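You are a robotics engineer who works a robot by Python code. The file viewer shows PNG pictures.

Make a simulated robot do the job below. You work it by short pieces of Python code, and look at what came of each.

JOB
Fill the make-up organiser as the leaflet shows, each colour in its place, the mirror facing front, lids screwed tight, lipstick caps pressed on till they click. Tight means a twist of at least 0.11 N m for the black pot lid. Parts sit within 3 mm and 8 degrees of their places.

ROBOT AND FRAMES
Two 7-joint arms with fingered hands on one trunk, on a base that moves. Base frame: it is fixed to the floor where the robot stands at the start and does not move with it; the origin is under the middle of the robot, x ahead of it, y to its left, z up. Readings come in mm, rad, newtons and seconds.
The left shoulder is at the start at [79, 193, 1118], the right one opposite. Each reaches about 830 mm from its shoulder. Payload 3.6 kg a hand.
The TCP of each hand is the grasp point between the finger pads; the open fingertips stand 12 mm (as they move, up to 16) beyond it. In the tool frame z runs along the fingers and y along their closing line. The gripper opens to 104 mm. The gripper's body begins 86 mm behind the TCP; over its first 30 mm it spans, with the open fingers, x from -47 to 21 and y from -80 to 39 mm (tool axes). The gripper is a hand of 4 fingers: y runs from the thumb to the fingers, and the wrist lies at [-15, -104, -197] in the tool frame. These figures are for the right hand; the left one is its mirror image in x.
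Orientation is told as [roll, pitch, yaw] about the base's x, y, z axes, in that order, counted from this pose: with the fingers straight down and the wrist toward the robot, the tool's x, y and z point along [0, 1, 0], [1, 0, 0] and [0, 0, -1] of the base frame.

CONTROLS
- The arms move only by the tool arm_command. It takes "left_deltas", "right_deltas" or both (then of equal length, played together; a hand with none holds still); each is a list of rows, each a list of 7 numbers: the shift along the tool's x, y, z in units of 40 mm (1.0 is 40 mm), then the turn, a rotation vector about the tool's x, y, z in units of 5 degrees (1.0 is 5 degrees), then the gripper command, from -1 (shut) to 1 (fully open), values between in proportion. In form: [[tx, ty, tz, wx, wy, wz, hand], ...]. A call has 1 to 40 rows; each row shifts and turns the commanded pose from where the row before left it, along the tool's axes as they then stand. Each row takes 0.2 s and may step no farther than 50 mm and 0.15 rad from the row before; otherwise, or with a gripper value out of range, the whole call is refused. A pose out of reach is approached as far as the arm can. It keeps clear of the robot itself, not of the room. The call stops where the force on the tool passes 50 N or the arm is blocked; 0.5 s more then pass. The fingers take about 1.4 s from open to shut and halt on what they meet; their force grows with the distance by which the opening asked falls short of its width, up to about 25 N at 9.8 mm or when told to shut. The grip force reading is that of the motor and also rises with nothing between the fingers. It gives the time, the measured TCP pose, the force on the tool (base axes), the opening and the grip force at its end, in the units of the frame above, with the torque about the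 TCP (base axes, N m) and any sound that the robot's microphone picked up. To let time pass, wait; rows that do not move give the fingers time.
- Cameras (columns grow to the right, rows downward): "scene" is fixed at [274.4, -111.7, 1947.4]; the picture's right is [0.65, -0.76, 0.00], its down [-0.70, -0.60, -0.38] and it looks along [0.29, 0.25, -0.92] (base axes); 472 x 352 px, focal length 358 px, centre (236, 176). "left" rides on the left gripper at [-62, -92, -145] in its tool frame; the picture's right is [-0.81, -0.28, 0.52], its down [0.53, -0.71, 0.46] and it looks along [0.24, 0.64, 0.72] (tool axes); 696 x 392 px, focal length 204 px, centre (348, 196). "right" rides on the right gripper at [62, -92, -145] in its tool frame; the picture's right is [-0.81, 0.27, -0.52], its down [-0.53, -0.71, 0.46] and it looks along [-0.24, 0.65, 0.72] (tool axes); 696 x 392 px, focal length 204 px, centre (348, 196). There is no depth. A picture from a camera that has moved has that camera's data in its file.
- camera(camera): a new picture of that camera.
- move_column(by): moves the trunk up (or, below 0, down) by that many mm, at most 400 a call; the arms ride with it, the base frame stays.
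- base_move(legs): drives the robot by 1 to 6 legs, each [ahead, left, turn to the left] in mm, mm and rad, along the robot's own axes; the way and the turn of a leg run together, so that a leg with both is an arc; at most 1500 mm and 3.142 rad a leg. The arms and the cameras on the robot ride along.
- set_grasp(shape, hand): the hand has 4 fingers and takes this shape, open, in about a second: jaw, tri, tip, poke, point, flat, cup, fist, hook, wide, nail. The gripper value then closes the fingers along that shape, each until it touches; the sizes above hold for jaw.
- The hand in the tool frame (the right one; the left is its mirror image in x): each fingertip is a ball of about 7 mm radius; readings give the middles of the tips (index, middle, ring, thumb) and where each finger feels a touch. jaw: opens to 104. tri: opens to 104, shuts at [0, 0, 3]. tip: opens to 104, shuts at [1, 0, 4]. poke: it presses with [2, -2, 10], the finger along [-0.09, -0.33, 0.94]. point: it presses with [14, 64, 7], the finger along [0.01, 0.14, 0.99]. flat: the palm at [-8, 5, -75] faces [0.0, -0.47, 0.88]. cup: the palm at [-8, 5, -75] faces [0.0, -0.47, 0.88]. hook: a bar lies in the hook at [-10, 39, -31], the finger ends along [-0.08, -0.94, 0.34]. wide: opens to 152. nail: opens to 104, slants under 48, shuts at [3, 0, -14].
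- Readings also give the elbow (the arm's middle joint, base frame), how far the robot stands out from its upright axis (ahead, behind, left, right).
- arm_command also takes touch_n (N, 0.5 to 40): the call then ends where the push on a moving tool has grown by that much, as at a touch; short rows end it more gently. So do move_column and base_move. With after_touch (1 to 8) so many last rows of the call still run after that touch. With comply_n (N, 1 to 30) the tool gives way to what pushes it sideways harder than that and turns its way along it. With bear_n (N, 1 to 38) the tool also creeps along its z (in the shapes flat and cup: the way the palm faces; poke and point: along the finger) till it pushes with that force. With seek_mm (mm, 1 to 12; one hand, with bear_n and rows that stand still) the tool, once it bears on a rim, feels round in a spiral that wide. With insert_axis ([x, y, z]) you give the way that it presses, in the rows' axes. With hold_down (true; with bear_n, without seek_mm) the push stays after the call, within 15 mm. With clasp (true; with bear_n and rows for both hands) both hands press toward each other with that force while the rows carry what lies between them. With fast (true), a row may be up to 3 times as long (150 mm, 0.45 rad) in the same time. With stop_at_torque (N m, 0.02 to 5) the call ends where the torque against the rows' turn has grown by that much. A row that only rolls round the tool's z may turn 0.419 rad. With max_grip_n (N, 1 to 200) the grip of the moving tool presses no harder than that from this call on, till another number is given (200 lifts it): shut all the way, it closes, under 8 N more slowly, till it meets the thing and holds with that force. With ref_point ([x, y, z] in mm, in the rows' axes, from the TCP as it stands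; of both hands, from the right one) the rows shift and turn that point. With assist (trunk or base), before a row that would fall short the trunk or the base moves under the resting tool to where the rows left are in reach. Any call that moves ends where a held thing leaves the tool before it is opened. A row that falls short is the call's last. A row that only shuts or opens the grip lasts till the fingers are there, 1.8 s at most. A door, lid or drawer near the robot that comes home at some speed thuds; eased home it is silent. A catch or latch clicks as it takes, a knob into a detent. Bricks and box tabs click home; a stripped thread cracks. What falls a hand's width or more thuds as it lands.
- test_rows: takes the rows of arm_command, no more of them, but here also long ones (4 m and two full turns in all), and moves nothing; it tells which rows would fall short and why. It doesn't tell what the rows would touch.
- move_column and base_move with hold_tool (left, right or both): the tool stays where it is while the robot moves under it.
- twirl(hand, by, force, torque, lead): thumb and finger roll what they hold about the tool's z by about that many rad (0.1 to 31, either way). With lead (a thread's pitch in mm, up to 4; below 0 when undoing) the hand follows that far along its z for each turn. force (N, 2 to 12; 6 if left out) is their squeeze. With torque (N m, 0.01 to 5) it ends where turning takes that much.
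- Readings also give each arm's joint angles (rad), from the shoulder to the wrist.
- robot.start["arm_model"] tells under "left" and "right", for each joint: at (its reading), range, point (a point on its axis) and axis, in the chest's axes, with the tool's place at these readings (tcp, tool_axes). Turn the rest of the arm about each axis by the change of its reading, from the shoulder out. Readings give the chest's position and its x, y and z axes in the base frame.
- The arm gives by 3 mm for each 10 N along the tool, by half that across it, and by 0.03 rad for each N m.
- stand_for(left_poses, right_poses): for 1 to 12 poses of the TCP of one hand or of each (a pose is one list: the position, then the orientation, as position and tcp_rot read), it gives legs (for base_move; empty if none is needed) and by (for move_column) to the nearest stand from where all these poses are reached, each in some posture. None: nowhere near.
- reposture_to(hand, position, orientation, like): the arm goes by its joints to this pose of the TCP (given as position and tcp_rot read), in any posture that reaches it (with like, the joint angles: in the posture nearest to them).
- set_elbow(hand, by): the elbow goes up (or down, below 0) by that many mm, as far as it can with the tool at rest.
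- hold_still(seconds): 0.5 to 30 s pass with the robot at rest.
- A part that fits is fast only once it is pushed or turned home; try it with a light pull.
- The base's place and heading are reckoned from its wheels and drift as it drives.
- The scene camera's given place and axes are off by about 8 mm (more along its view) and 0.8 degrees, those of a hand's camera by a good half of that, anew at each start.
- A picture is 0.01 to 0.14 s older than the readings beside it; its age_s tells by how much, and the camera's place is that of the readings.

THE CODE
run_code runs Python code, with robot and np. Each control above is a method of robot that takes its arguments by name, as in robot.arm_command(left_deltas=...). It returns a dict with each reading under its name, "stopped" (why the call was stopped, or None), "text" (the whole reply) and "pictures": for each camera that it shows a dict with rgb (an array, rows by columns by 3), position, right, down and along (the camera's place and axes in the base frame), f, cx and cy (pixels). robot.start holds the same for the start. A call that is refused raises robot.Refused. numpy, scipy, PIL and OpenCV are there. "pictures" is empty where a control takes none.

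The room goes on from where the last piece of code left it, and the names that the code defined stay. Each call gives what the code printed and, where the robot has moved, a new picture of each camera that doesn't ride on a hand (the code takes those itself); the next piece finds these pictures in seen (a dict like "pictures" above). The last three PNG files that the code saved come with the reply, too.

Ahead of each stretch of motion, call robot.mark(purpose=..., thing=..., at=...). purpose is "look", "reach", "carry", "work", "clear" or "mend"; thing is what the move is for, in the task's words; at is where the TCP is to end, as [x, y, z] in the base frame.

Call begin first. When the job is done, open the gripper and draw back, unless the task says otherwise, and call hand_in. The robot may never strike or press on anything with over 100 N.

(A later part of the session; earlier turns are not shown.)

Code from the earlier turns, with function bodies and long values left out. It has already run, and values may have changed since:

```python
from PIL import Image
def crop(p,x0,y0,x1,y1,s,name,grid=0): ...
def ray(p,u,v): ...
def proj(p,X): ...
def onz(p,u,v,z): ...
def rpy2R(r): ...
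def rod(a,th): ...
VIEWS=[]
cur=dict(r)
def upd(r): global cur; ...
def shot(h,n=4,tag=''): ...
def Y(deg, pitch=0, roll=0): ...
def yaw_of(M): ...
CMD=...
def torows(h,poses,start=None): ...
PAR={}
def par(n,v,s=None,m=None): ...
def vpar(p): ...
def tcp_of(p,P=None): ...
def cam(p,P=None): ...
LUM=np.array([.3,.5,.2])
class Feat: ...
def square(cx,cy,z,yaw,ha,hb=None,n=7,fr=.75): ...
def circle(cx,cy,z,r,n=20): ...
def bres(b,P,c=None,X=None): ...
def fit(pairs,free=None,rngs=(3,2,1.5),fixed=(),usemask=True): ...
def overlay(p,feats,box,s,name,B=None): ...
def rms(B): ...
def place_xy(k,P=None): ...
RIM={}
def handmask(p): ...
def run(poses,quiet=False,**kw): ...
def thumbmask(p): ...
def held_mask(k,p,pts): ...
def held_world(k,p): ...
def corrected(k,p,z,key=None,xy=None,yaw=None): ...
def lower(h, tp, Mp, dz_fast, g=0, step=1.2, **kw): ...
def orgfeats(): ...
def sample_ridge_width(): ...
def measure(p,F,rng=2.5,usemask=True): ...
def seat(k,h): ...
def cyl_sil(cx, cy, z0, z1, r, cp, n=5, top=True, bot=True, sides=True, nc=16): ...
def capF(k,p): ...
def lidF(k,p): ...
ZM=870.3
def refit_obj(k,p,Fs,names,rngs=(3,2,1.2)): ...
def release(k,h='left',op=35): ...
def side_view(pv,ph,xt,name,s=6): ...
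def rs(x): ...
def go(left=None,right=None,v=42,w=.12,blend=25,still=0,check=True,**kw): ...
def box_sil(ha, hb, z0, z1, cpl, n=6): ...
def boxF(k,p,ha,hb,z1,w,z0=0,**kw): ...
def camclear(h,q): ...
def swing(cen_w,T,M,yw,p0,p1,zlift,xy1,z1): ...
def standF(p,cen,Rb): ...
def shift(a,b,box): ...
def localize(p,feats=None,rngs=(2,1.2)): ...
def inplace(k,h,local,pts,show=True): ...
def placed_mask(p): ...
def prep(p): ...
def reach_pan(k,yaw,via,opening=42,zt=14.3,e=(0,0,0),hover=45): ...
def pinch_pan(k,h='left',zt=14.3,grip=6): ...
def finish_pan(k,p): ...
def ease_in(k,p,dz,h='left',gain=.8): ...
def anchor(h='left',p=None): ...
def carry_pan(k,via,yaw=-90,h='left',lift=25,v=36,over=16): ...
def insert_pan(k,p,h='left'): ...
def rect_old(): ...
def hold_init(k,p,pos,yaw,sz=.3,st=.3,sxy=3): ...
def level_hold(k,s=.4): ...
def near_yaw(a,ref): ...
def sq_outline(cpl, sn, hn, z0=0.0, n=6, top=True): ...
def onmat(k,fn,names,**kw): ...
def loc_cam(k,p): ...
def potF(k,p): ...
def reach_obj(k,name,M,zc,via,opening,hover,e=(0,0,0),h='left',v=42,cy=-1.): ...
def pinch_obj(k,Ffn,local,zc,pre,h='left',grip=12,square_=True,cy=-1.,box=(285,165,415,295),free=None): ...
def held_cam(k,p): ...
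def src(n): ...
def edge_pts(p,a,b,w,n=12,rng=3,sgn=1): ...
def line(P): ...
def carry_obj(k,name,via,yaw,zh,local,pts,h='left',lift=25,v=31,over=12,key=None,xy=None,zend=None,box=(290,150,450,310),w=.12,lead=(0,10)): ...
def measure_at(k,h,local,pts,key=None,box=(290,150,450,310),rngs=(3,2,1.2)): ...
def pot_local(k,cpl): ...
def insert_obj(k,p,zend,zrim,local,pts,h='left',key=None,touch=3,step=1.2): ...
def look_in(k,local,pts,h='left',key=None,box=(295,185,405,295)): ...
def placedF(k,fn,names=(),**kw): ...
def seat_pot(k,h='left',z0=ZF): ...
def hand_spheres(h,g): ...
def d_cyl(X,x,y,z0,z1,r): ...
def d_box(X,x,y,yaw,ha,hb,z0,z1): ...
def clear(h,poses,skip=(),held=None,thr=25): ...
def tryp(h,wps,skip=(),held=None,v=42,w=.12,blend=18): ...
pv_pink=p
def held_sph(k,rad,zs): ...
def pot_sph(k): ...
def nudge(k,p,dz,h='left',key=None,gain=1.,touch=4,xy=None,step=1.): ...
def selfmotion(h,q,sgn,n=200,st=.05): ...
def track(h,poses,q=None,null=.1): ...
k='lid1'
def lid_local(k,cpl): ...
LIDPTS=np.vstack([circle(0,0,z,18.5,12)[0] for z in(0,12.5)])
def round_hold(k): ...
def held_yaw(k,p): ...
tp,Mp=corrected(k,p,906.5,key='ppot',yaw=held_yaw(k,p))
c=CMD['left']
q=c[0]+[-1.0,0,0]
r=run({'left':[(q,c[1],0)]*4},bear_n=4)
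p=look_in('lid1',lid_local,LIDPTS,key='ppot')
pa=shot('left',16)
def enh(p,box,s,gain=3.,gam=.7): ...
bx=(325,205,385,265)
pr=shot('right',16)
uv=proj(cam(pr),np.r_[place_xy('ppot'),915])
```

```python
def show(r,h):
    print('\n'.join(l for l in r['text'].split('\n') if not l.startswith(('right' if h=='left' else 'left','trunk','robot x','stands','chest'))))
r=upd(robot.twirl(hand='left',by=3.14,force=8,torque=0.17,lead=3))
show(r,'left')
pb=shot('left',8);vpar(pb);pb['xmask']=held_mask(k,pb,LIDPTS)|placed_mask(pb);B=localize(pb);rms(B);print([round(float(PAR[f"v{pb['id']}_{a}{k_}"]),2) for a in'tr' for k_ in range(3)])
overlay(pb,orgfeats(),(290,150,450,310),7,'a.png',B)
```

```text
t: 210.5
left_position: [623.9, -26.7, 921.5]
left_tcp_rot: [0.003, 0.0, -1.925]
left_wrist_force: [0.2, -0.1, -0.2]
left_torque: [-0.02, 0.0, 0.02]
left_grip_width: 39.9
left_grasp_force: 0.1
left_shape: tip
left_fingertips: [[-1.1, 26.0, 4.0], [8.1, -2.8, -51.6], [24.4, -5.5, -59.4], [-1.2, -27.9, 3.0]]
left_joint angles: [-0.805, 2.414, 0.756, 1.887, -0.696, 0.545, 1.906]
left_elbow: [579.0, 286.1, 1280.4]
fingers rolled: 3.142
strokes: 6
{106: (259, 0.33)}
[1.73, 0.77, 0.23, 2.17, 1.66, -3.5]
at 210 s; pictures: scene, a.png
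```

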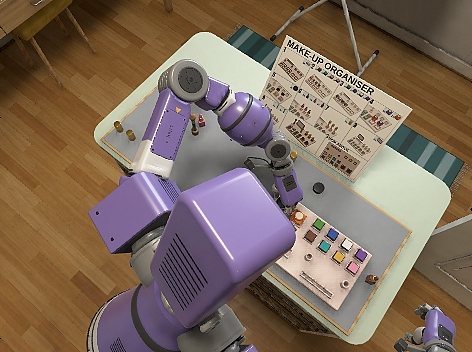

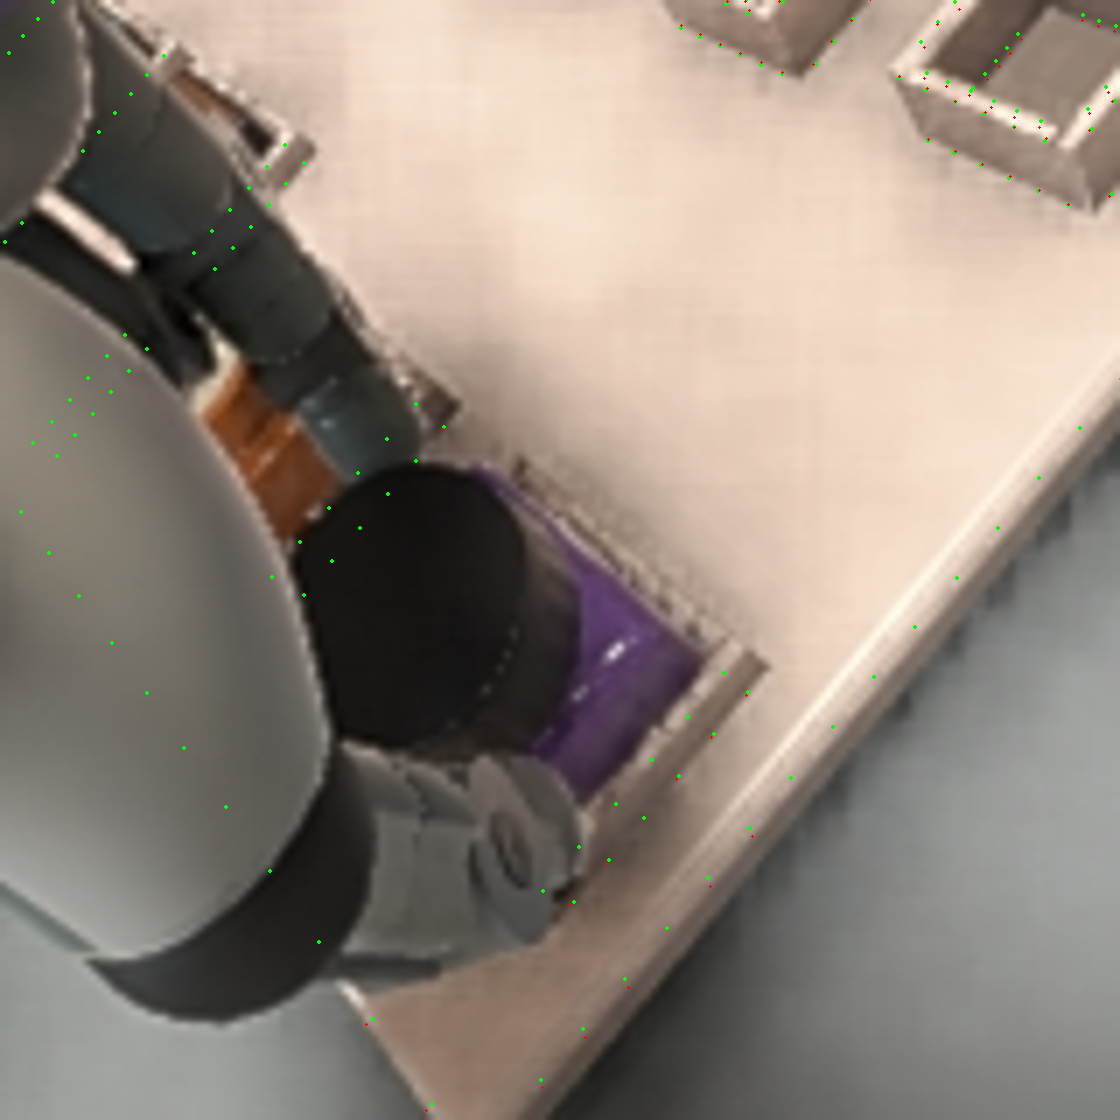

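```python
def lid_on(k,pot,p,z0,name='a.png',sxy=.4,st=1.5):
    xy=place_xy(pot);par(k+'_px',xy[0],sxy);par(k+'_py',xy[1],sxy);par(k+'_pz',z0,4);par(k+'_pa',0,.01);par(k+'_prx',0,st);par(k+'_pry',0,st)
    cpl=cam(p)['position']-np.r_[xy,z0]
    def top(P):
        X,Tn,O=circle(0,0,P['lid_h']-.25,P['lid_r']-.25,48);return X,Tn,O
    def bot(P):
        X,Tn,O=cyl_sil(0,0,0,P['lid_h'],P['lid_r'],cpl,n=1,nc=28,top=False,sides=False);return X,Tn,O
    F1=placedF(k,top,w=-LUM,minc=3);F2=placedF(k,bot,w=np.array([-.2,.4,-1.]) if pot=='ppot' else np.array([-1.,0,.3]),minc=5)
    old=p.get('xmask');p['xmask']=thumbmask(p);B,sd=fit([(p,F1),(p,F2)],free=F1.names,rngs=(3,2,1.2),usemask=False);p['xmask']=old
    if old is None: p.pop('xmask')
    print(k,'off',np.array([PAR[k+'_px'],PAR[k+'_py']])-xy,'z %.2f(%.2f) tilt %.1f %.1f'%(PAR[k+'_pz'],sd[k+'_pz'],PAR[k+'_prx'],PAR[k+'_pry']),[len(b['idx']) for b in B],'res %.2f'%np.median(np.abs(np.concatenate([bres(b,PAR) for b in B]))))
    uv=proj(cam(p),np.r_[xy,z0+6]);return overlay(p,[F1,F2],(uv[0]-35,uv[1]-35,int(uv[0]-35)+70,int(uv[1]-35)+70),10,name,B)
pa['xmask']=held_mask(k,pa,LIDPTS)|placed_mask(pa);localize(pa)
Image.fromarray(np.hstack([np.array(lid_on('lid1','ppot',pa,912,None)),np.array(lid_on('lid1','ppot',pb,910.5,None))])).save('a.png')
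```

```text
lid1 off [-0.38  0.43] z 913.27(0.53) tilt -2.0 2.4 [26, 8] res 0.15
lid1 off [0.5  0.32] z 911.50(0.54) tilt -1.6 2.6 [26, 7] res 0.17
at 210 s; pictures: a.png
```

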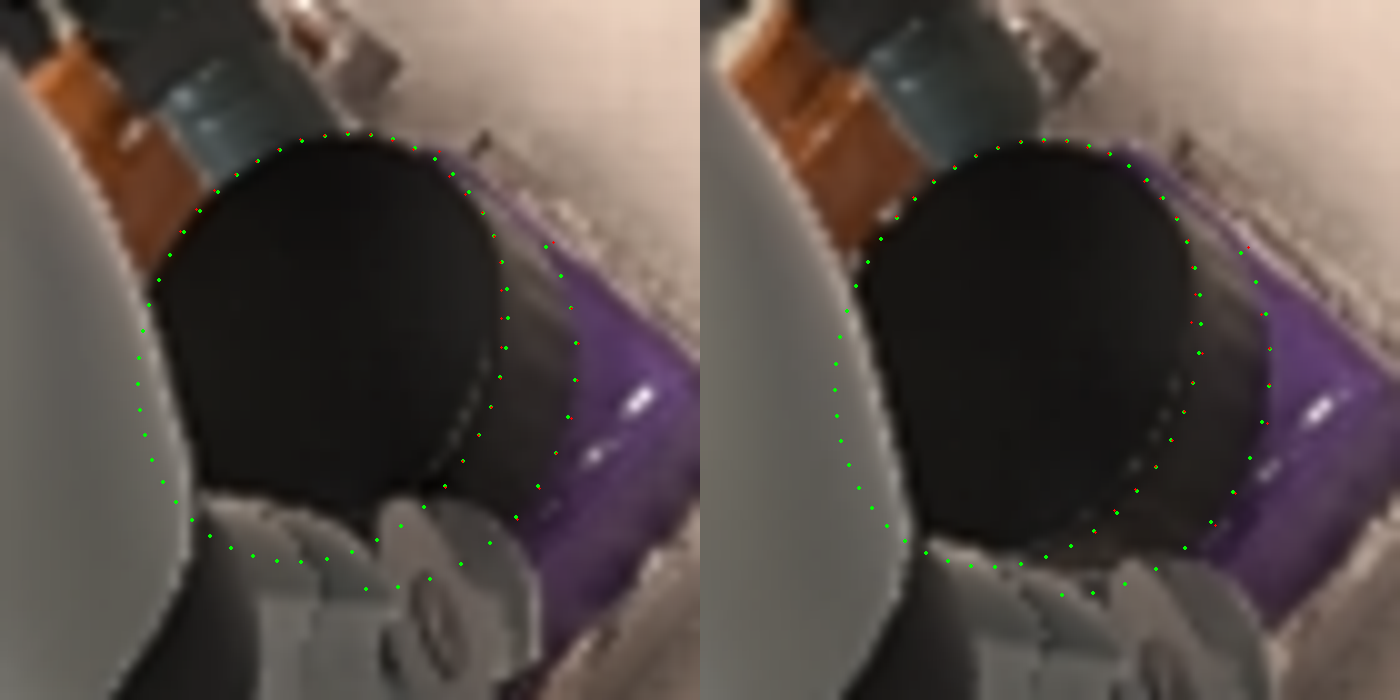

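```python
r=upd(robot.twirl(hand='left',by=11,force=8,torque=0.17,lead=2.7))
show(r,'left');print(r['stopped'])
pb=shot('left',8);vpar(pb);pb['xmask']=held_mask(k,pb,LIDPTS)|placed_mask(pb);B=localize(pb);rms(B);print([round(float(PAR[f"v{pb['id']}_{a}{k_}"]),2) for a in'tr' for k_ in range(3)])
overlay(pb,orgfeats(),(290,150,450,310),7,'b.png',B);lid_on('lid1','ppot',pb,909)
```

```text
t: 264.1
left_position: [623.1, -24.4, 920.1]
left_tcp_rot: [0.015, 0.001, -2.923]
left_wrist_force: [0.6, 0.0, 0.0]
left_torque: [0.01, -0.03, 0.02]
left_grip_width: 30.5
left_grasp_force: 9.4
left_shape: tip
left_fingertips: [[-0.2, 21.3, 3.9], [8.9, -2.0, -59.3], [25.4, -3.2, -66.3], [-0.1, -24.6, 2.1]]
left_touch: [[0.8, 16.9, 1.7], -, -, [1.5, -19.2, 2.8]]
left_joint angles: [-1.143, 2.56, 1.236, 1.531, -0.894, 1.384, 1.248]
left_elbow: [601.5, 232.7, 1212.1]
fingers rolled: 7.208
strokes: 14
stopped: the arm has no room for the strokes
the arm has no room for the strokes
{107: (104, 0.22)}
[1.07, -0.29, -0.64, 1.02, -0.36, -0.83]
lid1 off [ 0.43 -0.22] z 910.24(0.51) tilt -1.3 3.0 [24, 9] res 0.10
at 264 s; pictures: scene, b.png, a.png
```

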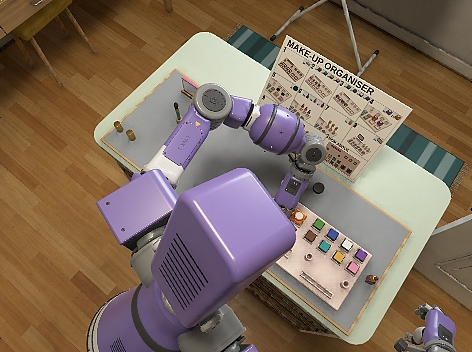

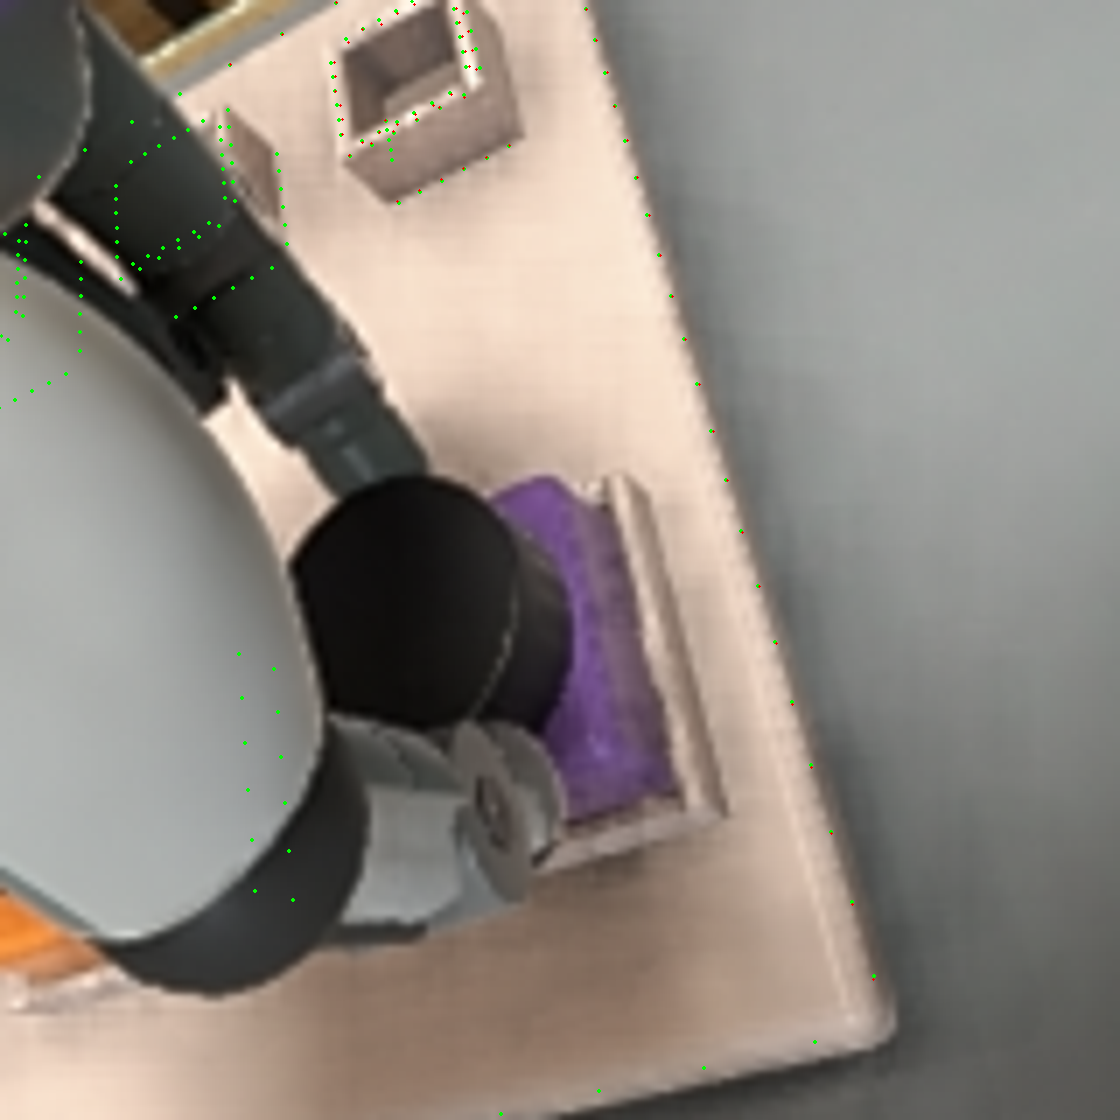

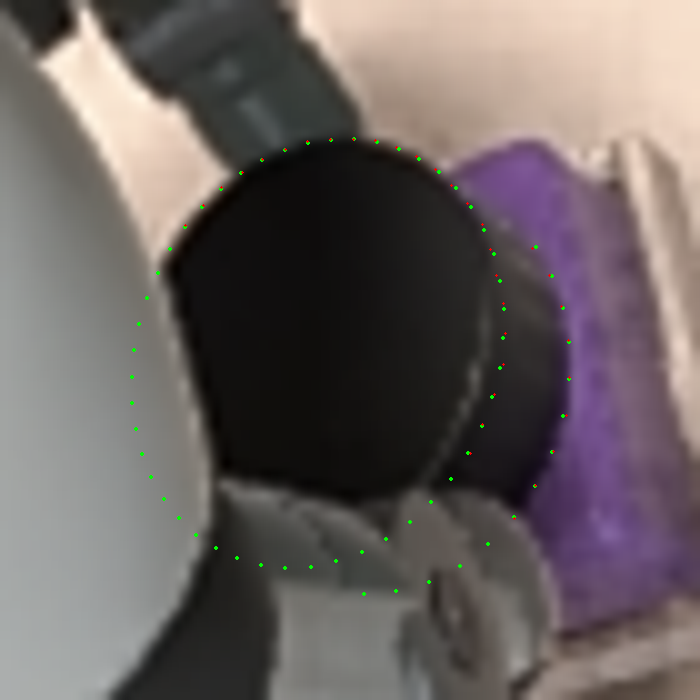

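```python
def lid_gen(p,xyz,wb,sxy=2,sz=.3,st=3,name=None,k='tmp'):
    par(k+'_px',xyz[0],sxy);par(k+'_py',xyz[1],sxy);par(k+'_pz',xyz[2],sz);par(k+'_pa',0,.01);par(k+'_prx',0,st);par(k+'_pry',0,st)
    cpl=cam(p)['position']-xyz
    F1=placedF(k,lambda P:circle(0,0,P['lid_h']-.25,P['lid_r']-.25,48),w=-LUM,minc=3);F2=placedF(k,lambda P:cyl_sil(0,0,0,P['lid_h'],P['lid_r'],cpl,n=1,nc=28,top=False,sides=False),w=wb,minc=5)
    old=p.get('xmask');p['xmask']=thumbmask(p);B,sd=fit([(p,F1),(p,F2)],free=F1.names,rngs=(3,2,1.2),usemask=False);p['xmask']=old
    if old is None: p.pop('xmask')
    M=tcp_of(p)[1];lean=np.array([PAR[k+'_pry'],-PAR[k+'_prx'],0])
    print(p['id'],'off',np.array([PAR[k+'_p'+n] for n in'xyz'])-xyz,'lean world',lean[:2],'tool',(M.T@lean)[:2],'sd %.1f %.1f'%(sd[k+'_prx'],sd[k+'_pry']))
    uv=proj(cam(p),xyz+[0,0,6]);return np.array(overlay(p,[F1,F2],(uv[0]-30,uv[1]-30,int(uv[0]-30)+60,int(uv[1]-30)+60),8,name,B))
WB=np.array([-.2,.4,-1.]);xy=place_xy('ppot')
ims=[lid_gen(VIEWS[98],np.array([697.1,173.6,ZM]),-LUM),lid_gen(VIEWS[100],held_world('lid1',VIEWS[100])[0],-LUM),lid_gen(VIEWS[102],np.r_[xy,912.5],WB,sz=1),lid_gen(pa,np.r_[xy,912.3],WB,sz=1),lid_gen(VIEWS[106],np.r_[xy,910.7],WB,sz=1),lid_gen(pb,np.r_[xy,909.3],WB,sz=1)]
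Image.fromarray(np.vstack([np.hstack(ims[:3]),np.hstack(ims[3:])])).save('a.png')
```

```text
98 off [ 0.13 -0.51  0.24] lean world [-2.06  3.26] tool [-2.7  -2.76] sd 0.8 1.0
100 off [0.18 0.21 0.09] lean world [0.09 5.37] tool [-1.04 -5.27] sd 0.8 0.9
102 off [0.27 0.45 1.06] lean world [1.45 2.7 ] tool [ 0.41 -3.04] sd 0.8 1.2
104 off [-0.7   0.52  1.1 ] lean world [4.15 2.29] tool [ 3.09 -3.59] sd 0.7 1.1
106 off [0.38 0.5  0.98] lean world [3.51 1.56] tool [ 2.74 -2.69] sd 0.7 1.1
107 off [ 0.38 -0.24  0.9 ] lean world [3.13 1.14] tool [-0.44 -3.3 ] sd 0.8 1.3
at 264 s; pictures: a.png
```

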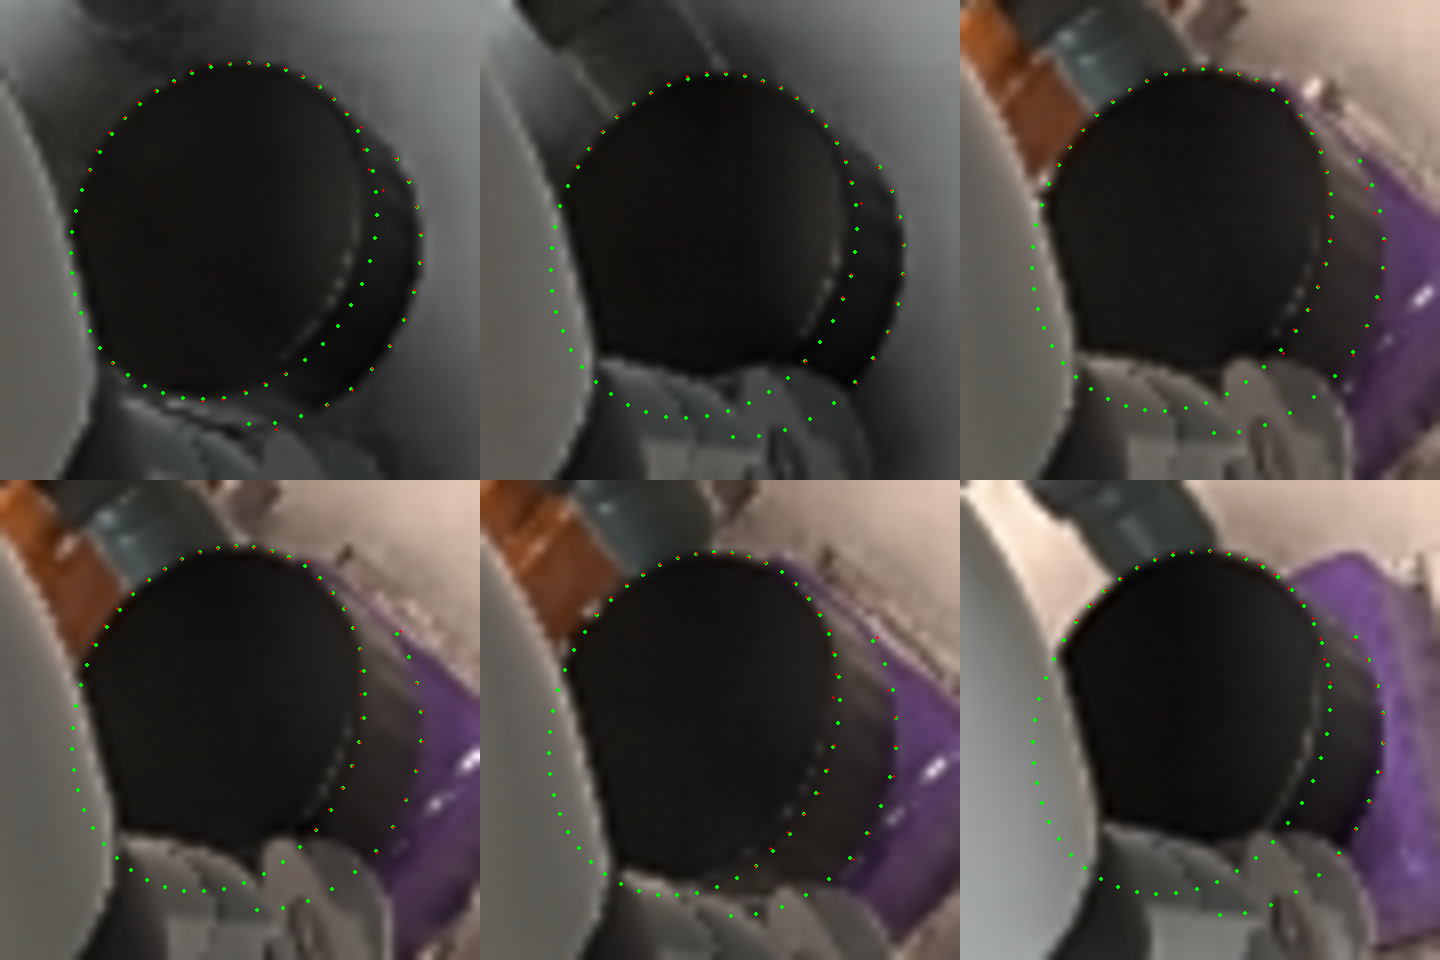

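```python
CMD['left']=[np.array(cur['left_position'],float),Y(np.degrees(cur['left_tcp_rot'][2])),0];c=CMD['left'];y0=yaw_of(c[1])
robot.mark(purpose='work',thing='black pot lid',at=list(c[0]))
ys=np.linspace(y0,-110,9)[1:]
P_=[(c[0],c[1],44)]+[(c[0]+[0,0,.8],Y(y_),44) for y_ in ys]
print(robot.test_rows(left_deltas=torows('left',P_))['text'][:300])
r=run({'left':P_})
pb=shot('left',8);vpar(pb);pb['xmask']=held_mask(k,pb,LIDPTS)|placed_mask(pb);B=localize(pb);rms(B);print([round(float(PAR[f"v{pb['id']}_{a}{k_}"]),2) for a in'tr' for k_ in range(3)])
Image.fromarray(lid_gen(pb,np.r_[xy,909.3],WB,sz=1)).save('a.png');T,M=tcp_of(pb);print(T,M.T@(np.r_[xy,909.3]-T))
```

```text
every row is in reach
left fingertips at the last pose, as now bent (base frame): [[616.0, -45.0, 918.0], [632.0, -25.0, 981.0], [648.0, -29.0, 988.0], [632.0, -2.0, 918.0]]
t 267.2 stopped None
 left pos [624.4 -26.9 920.6] err [ 1.3 -2.5 -0.3] rot_err [-0.91 -0.16 -0.06] yaw -110.1 F [0.9, -0.1, 0.5] Tq [-0.03, 0.01, 0.0] w 44.3 gf 0.0 q [-0.95  2.32  0.95  1.89 -0.92  0.63  2.05] elbow [ 572.  308. 1250.]
  | left joints allow a turn about the tool's z of: [0.873, -0.349]
{108: (260, 0.38)}
[1.68, 1.34, 1.14, -0.39, 2.53, -2.94]
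108 off [0.18 0.91 0.29] lean world [0.71 1.52] tool [ 0.15 -1.67] sd 0.6 1.0
[624.95 -25.19 921.97] [ 0.38  0.7  12.68]
at 267 s; pictures: scene, a.png
```

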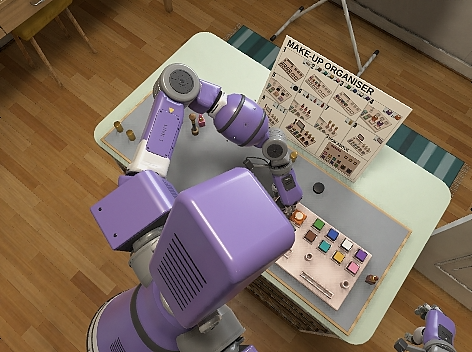

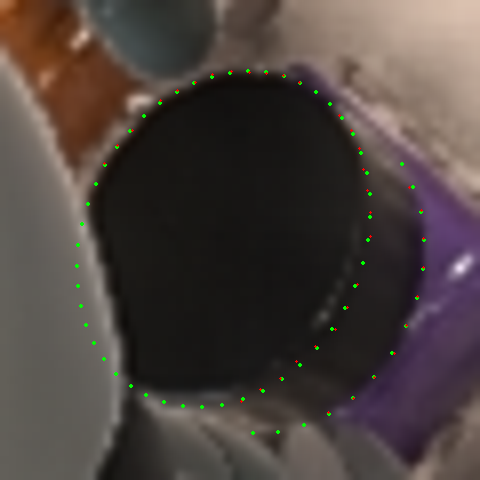

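```python
c=CMD['left'];q=c[0]-[0,0,1.2]
r=run({'left':[(q,c[1],40),(q,c[1],0)]},max_grip_n=16)
def turn(h,total,step,tq,**kw):
    c=CMD[h];n=int(round(abs(total)/step));rows=[[0,0,0,0,0,float(np.degrees(np.sign(total)*step)/5),-1.]]*n
    y0=np.degrees(cur[h+'_tcp_rot'][2]);r=upd(robot.arm_command(**{h+'_deltas':rows},stop_at_torque=tq,**kw));y1=np.degrees(cur[h+'_tcp_rot'][2]);d=(y1-y0+180)%360-180
    CMD[h][1]=rod([0,0,1],np.radians(d))@c[1];print('turned %.1f deg'%d);show(r,h);return r
r=turn('left',.75,.025,.15)
```

```text
t 268.6 stopped None
 left pos [623.5 -24.9 917.7] err [ 0.4 -0.5 -2. ] rot_err [-0.71 -0.6  -0.18] yaw -110.2 F [-0.8, 0.2, 0.6] Tq [0.04, 0.0, -0.03] w 30.7 gf 16.2 q [-0.95  2.33  0.94  1.89 -0.93  0.62  2.06] elbow [ 572.  308. 1252.]
  | left_touch: [[1.0, 16.5, 3.4], -, -, [-1.2, -17.6, 2.0]]
  | left joints allow a turn about the tool's z of: [0.873, -0.349]
turned -8.0 deg
t: 270.6
left_position: [624.7, -24.4, 921.3]
left_tcp_rot: [0.013, -0.009, -2.062]
left_wrist_force: [0.8, -0.8, 0.2]
left_torque: [-0.05, 0.02, 0.1]
left_grip_width: 29.6
left_grasp_force: 15.9
left_shape: tip
left_fingertips: [[0.8, 22.1, 2.8], [8.5, -3.0, -58.8], [26.2, -3.9, -65.8], [-1.9, -21.8, 2.8]]
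left_touch: [[0.6, 18.7, 4.9], -, -, [-3.0, -18.2, 1.9]]
left_joint angles: [-0.988, 2.347, 0.997, 1.824, -0.862, 0.74, 1.894]
left_elbow: [575.5, 299.1, 1245.3]
left joints allow a turn about the tool's z of: [0.698, -0.524]
stopped in row 7 (left hand): the torque grew by the amount asked; the commanded pose is now the measured one
at 271 s; pictures: scene
```

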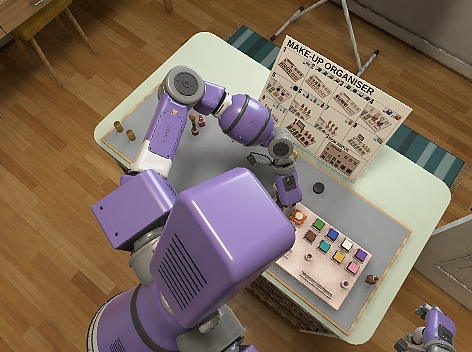

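```python
pc=shot('left',8);vpar(pc);pc['xmask']=held_mask(k,pc,LIDPTS)|placed_mask(pc);B=localize(pc,rngs=(3,2,1.2));rms(B);print([round(float(PAR[f"v{pc['id']}_{a}{k_}"]),2) for a in'tr' for k_ in range(3)])
lid_gen(pc,np.r_[xy,909.3],WB,sz=2,sxy=.5);T,M=tcp_of(pc);print(T,M.T@(np.r_[xy,909.3]-T))
Image.fromarray(np.hstack([np.array(overlay(q_,[RIM['ppot']],(310,190,410,290),8,None)) for q_ in(pb,pc)])).save('a.png')
r=upd(robot.hold_still(seconds=.5));show(r,'left')
```

```text
{109: (233, 0.31)}
[1.43, -0.06, 0.29, 2.04, 0.97, -3.2]
109 off [-0.06  0.27  0.69] lean world [2.1  3.09] tool [ 0.39 -3.72] sd 0.7 1.1
[625.42 -25.05 920.27] [ 0.12  1.08 10.98]
t: 271.1
left_position: [624.8, -24.5, 921.3]
left_tcp_rot: [0.013, -0.009, -2.062]
left_wrist_force: [-1.0, -0.7, 0.8]
left_mean force: [-0.45, -0.57, -0.13]
left_torque: [-0.02, -0.02, 0.15]
left_grip_width: 29.9
left_grasp_force: 15.6
left_shape: tip
left_fingertips: [[0.8, 22.1, 2.8], [8.5, -3.0, -58.8], [26.2, -3.9, -65.8], [-1.7, -21.5, 3.1]]
left_touch: [[0.2, 18.7, 4.6], -, -, [-0.8, -17.8, 2.2]]
left_joint angles: [-0.988, 2.347, 0.997, 1.824, -0.862, 0.742, 1.892]
left_elbow: [575.5, 299.1, 1245.3]
at 271 s; pictures: scene, a.png
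```

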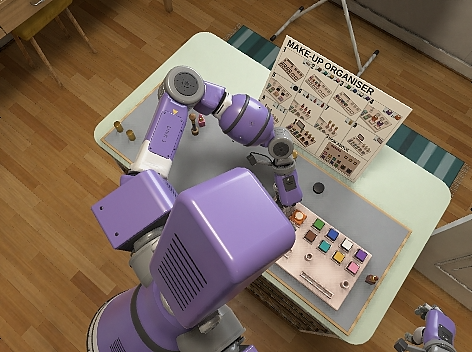

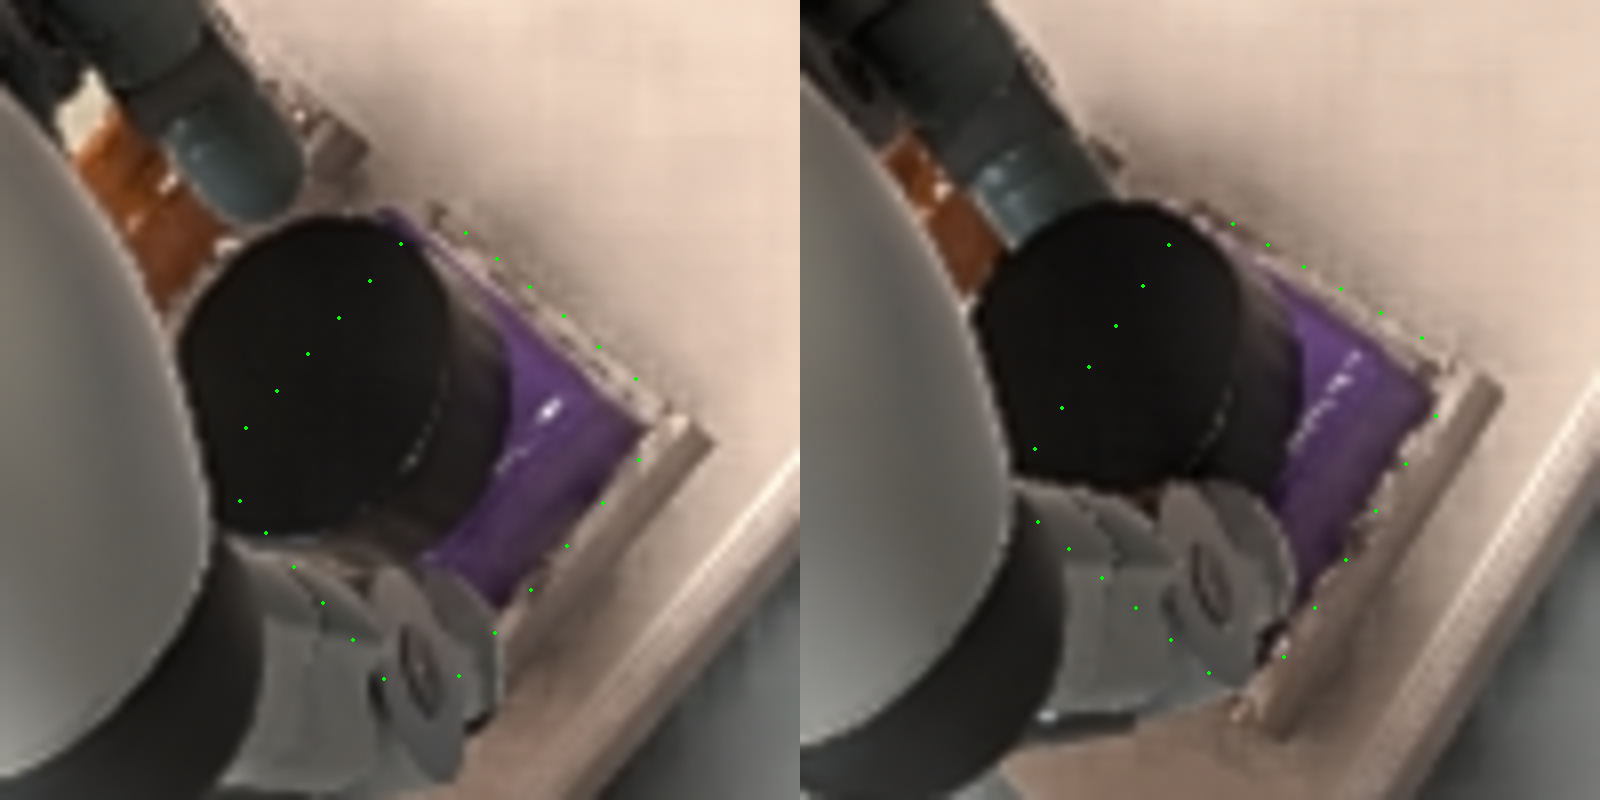

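```python
CMD['left'][0]=np.array(cur['left_position'],float)
r=turn('left',.072,.024,.12)
tq=[r['left_torque'][2]]+[robot.camera(camera='left').get('left_torque',[None]*3)[2] for _ in range(3)];print(tq)
```

```text
turned -2.0 deg
t: 272.2
left_position: [625.0, -26.5, 919.5]
left_tcp_rot: [0.019, -0.01, -2.097]
left_wrist_force: [1.3, -1.3, 0.7]
left_torque: [-0.08, -0.04, 0.41]
left_grip_width: 28.9
left_grasp_force: 15.5
left_shape: tip
left_fingertips: [[0.2, 21.9, 4.1], [8.5, -3.0, -58.8], [26.2, -3.9, -65.8], [-1.8, -21.0, 3.3]]
left_touch: [[-2.2, 21.5, 8.0], -, -, [-0.8, -18.7, 2.5]]
left_joint angles: [-0.995, 2.353, 1.007, 1.81, -0.85, 0.764, 1.848]
left_elbow: [579.7, 297.3, 1246.2]
left joints allow a turn about the tool's z of: [0.698, -0.524]
stopped in row 3 (left hand): the torque grew by the amount asked; the commanded pose is now the measured one
[0.41, None, None, None]
at 272 s; pictures: scene
```

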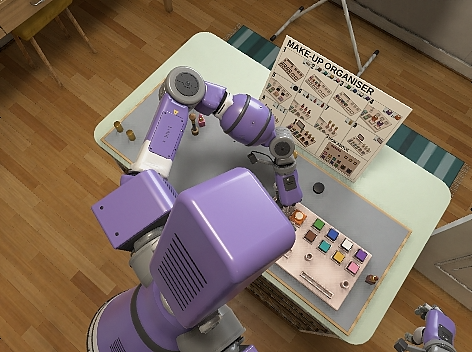

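```python
CMD['left'][0]=np.array(cur['left_position'],float);CMD['left'][1]=rpy2R(cur['left_tcp_rot']);c=CMD['left'];y0=yaw_of(c[1])
P_=[(c[0],c[1],43)]+[(c[0]+[0,0,1.5],Y(y_),43) for y_ in np.linspace(y0,-96,5)[1:]]
print(robot.test_rows(left_deltas=torows('left',P_))['text'][:300])
r=run({'left':P_})
pb=shot('left',12);vpar(pb);pb['xmask']=held_mask(k,pb,LIDPTS)|placed_mask(pb);B=localize(pb);rms(B);print([round(float(PAR[f"v{pb['id']}_{a}{k_}"]),2) for a in'tr' for k_ in range(3)])
lid_gen(pb,np.r_[xy,909.3],WB,sz=2,sxy=.4);T,M=tcp_of(pb);print(T,M.T@(np.r_[xy,909.3]-T))
Z=rod([0,0,1],np.radians(PAR['org_a']))
def ftr(fn): return Feat('t',[],fn)
overlay(pb,[ftr(lambda P:square(*xy,906.7,PAR['org_a'],18.3,n=12,fr=.9)),ftr(lambda P:circle(*xy,908.6,17.76,40)),ftr(lambda P:circle(*xy,920.6,17.5,40))],(320,200,400,280),12,'a.png')
```

```text
every row is in reach
left fingertips at the last pose, as now bent (base frame): [[621.0, -47.0, 918.0], [633.0, -23.0, 980.0], [651.0, -24.0, 987.0], [624.0, -3.0, 919.0]]
t 274.6 stopped None
 left pos [624.2 -26.7 922. ] err [-0.8 -0.2  1. ] rot_err [-0.28  0.09 -0.2 ] yaw -96.2 F [-0.5, -0.5, 0.3] Tq [0.01, -0.02, 0.02] w 42.0 gf 0.0 q [-0.82  2.35  0.77  1.98 -1.02  0.41  2.38] elbow [ 568.  300. 1282.]
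  | left joints allow a turn about the tool's z of: [1.047, -0.175]
{110: (232, 0.28)}
[0.81, 1.01, 1.59, -1.53, -1.92, 0.42]
110 off [-0.32  0.39 -0.56] lean world [-0.4   2.39] tool [-0.65 -2.33] sd 0.7 1.0
[624.89 -25.1  922.36] [ 0.29  1.   13.06]
at 275 s; pictures: scene, a.png
```

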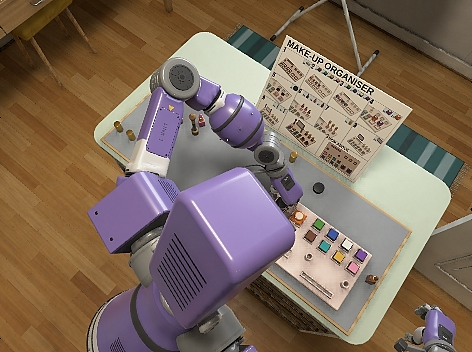

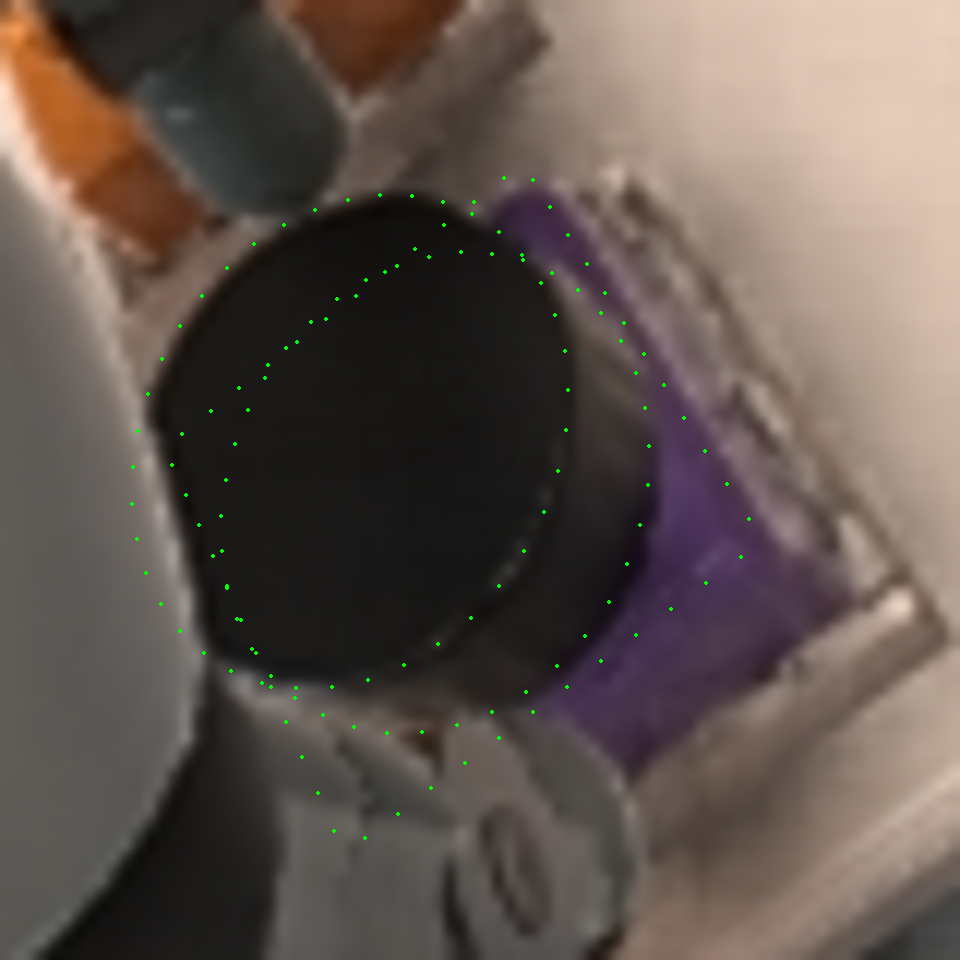

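```python
c=CMD['left'];q=c[0]+[0,-1.0,-1.8]
r=run({'left':[(q,c[1],39),(q,c[1],0)]},max_grip_n=15)
r=turn('left',.45,.015,.15)
```

```text
t 275.7 stopped None
 left pos [623.8 -25.5 920.2] err [-1.2  2.   1. ] rot_err [-0.28  0.09 -0.26] yaw -96.3 F [0.3, 0.5, 0.8] Tq [0.02, -0.01, 0.01] w 32.0 gf 14.9 q [-0.82  2.35  0.77  1.98 -1.02  0.41  2.37] elbow [ 569.  304. 1277.]
  | left_touch: [[-0.3, 18.1, 2.9], -, -, [0.0, -17.9, 2.4]]
  | left joints allow a turn about the tool's z of: [1.047, -0.175]
turned -7.7 deg
t: 279.6
left_position: [624.6, -25.9, 919.9]
left_tcp_rot: [0.0, 0.002, -1.815]
left_wrist_force: [1.2, -0.8, 0.3]
left_torque: [-0.01, -0.04, 0.22]
left_grip_width: 31.1
left_grasp_force: 15.0
left_shape: tip
left_fingertips: [[-0.2, 21.8, 3.4], [8.9, -1.8, -58.6], [25.0, -4.3, -64.8], [-1.1, -22.1, 2.5]]
left_touch: [[-1.5, 17.7, 4.1], -, -, [-1.1, -18.2, 3.4]]
left_joint angles: [-0.892, 2.34, 0.866, 1.918, -0.946, 0.534, 2.183]
left_elbow: [571.6, 301.4, 1263.2]
left joints allow a turn about the tool's z of: [0.873, -0.349]
stopped in row 11 (left hand): the torque grew by the amount asked; the commanded pose is now the measured one
at 280 s; pictures: scene
```

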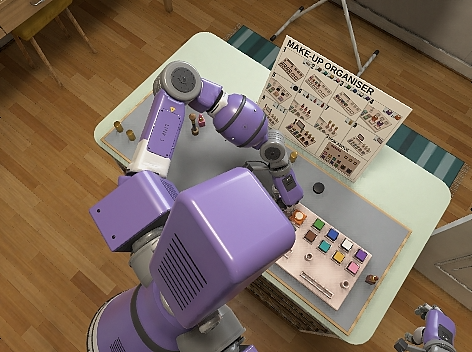

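```python
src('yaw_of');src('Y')
def views_of(X,maxd=330,hs=('left','right')):
    o=[]
    for v in VIEWS:
        if v['h'] in hs and 'Tm' in v:
            c_=cam(v);d=np.array(X)-c_['position']
            if d@c_['along']<30: continue
            uv=proj(c_,np.array(X,float))
            if 15<uv[0]<681 and 15<uv[1]<377 and np.linalg.norm(d)<maxd and not handmask(v)[int(uv[1]),int(uv[0])]: o.append((v['id'],v['h'][0],int(np.linalg.norm(d)),tuple(int(t) for t in uv)))
    return o
for nm,X_ in(('pink',(687.5,363.5,900)),('red',(793.6,269.4,900)),('brown',(615,-364,900))): print(nm,views_of(X_))
crop(pv_pink,540,180,696,300,7,'a.png',10)
```

```text
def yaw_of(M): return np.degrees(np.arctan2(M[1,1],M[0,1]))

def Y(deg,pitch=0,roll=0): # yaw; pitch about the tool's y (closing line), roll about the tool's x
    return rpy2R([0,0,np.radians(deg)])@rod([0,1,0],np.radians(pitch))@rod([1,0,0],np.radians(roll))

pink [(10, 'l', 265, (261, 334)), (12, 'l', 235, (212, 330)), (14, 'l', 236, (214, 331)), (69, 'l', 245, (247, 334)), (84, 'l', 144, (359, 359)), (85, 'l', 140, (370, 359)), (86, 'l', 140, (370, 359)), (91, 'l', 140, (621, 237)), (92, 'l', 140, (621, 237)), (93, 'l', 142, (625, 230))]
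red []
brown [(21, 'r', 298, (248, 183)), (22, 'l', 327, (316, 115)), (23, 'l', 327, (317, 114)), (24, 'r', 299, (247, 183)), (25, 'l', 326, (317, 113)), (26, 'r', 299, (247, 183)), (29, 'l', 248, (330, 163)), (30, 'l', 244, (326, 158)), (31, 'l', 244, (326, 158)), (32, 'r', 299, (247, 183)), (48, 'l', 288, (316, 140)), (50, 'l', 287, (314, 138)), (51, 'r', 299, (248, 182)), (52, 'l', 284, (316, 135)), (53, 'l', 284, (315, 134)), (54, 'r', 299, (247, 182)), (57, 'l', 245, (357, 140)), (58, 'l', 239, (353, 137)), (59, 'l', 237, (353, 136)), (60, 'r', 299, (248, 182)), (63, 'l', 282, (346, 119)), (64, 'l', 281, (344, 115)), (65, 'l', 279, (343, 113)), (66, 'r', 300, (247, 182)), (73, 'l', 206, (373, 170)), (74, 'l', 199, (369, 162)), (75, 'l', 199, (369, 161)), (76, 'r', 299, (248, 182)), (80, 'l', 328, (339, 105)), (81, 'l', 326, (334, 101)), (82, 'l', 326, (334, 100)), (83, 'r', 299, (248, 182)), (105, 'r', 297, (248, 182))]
at 280 s; pictures: a.png
```

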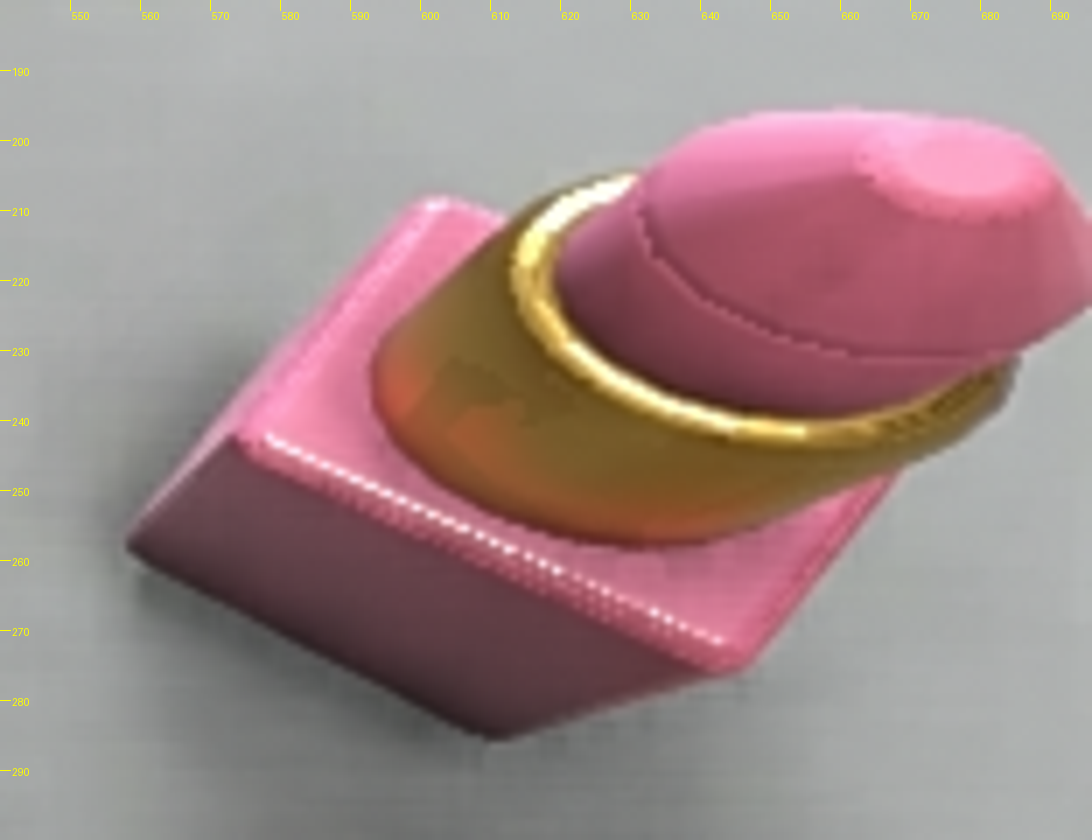

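```python
c=cam(pv_pink)
b1=onz(c,557.8,257.8,ZM);b2=onz(c,610.5,286,ZM);print(b1,b2,np.linalg.norm(b1-b2),np.degrees(np.arctan2(*(b2-b1)[1::-1])))
def height(c,xy,u,v):
    o,d=ray(c,u,v);t=(np.array(xy)-o[:2])@d[:2]/(d[:2]@d[:2]);return o+d*t
print(height(c,b1[:2],573,242.5)-[0,0,ZM],height(c,b2[:2],645,276.5)-[0,0,ZM])
e=(b2-b1)/np.linalg.norm(b2-b1);n_=np.array([-e[1],e[0],0]);ctr=(b1+b2)/2+n_*np.linalg.norm(b1-b2)/2*np.sign(n_@(b1-c['position']));print(ctr,height(c,ctr[:2],676,204.5)-[0,0,ZM])
ims=[]
for i,X_ in((73,(615,-364,900)),(105,(615,-364,900)),(57,(615,-364,900)),(84,(687.5,363.5,900)),(12,(687.5,363.5,900)),(69,(687.5,363.5,900))):
    uv=proj(cam(VIEWS[i]),np.array(X_,float));ims.append(np.array(overlay(VIEWS[i],[],(uv[0]-40,uv[1]-40,int(uv[0]-40)+80,int(uv[1]-40)+80),6,None)))
Image.fromarray(np.vstack([np.hstack(ims[:3]),np.hstack(ims[3:])])).save('a.png')
print(views_of((793.6,269.4,900),600))
```

```text
[684.13 377.56 870.3 ] [673.03 360.85 870.3 ] 20.054781806087732 -123.59606164870677
[684.19 377.64  29.57] [672.83 360.73  30.04]
[686.93 363.66 870.3 ] [686.9  363.62  63.72]
[(2, 'l', 581, (416, 233)), (5, 'l', 580, (417, 233))]
at 280 s; pictures: a.png
```

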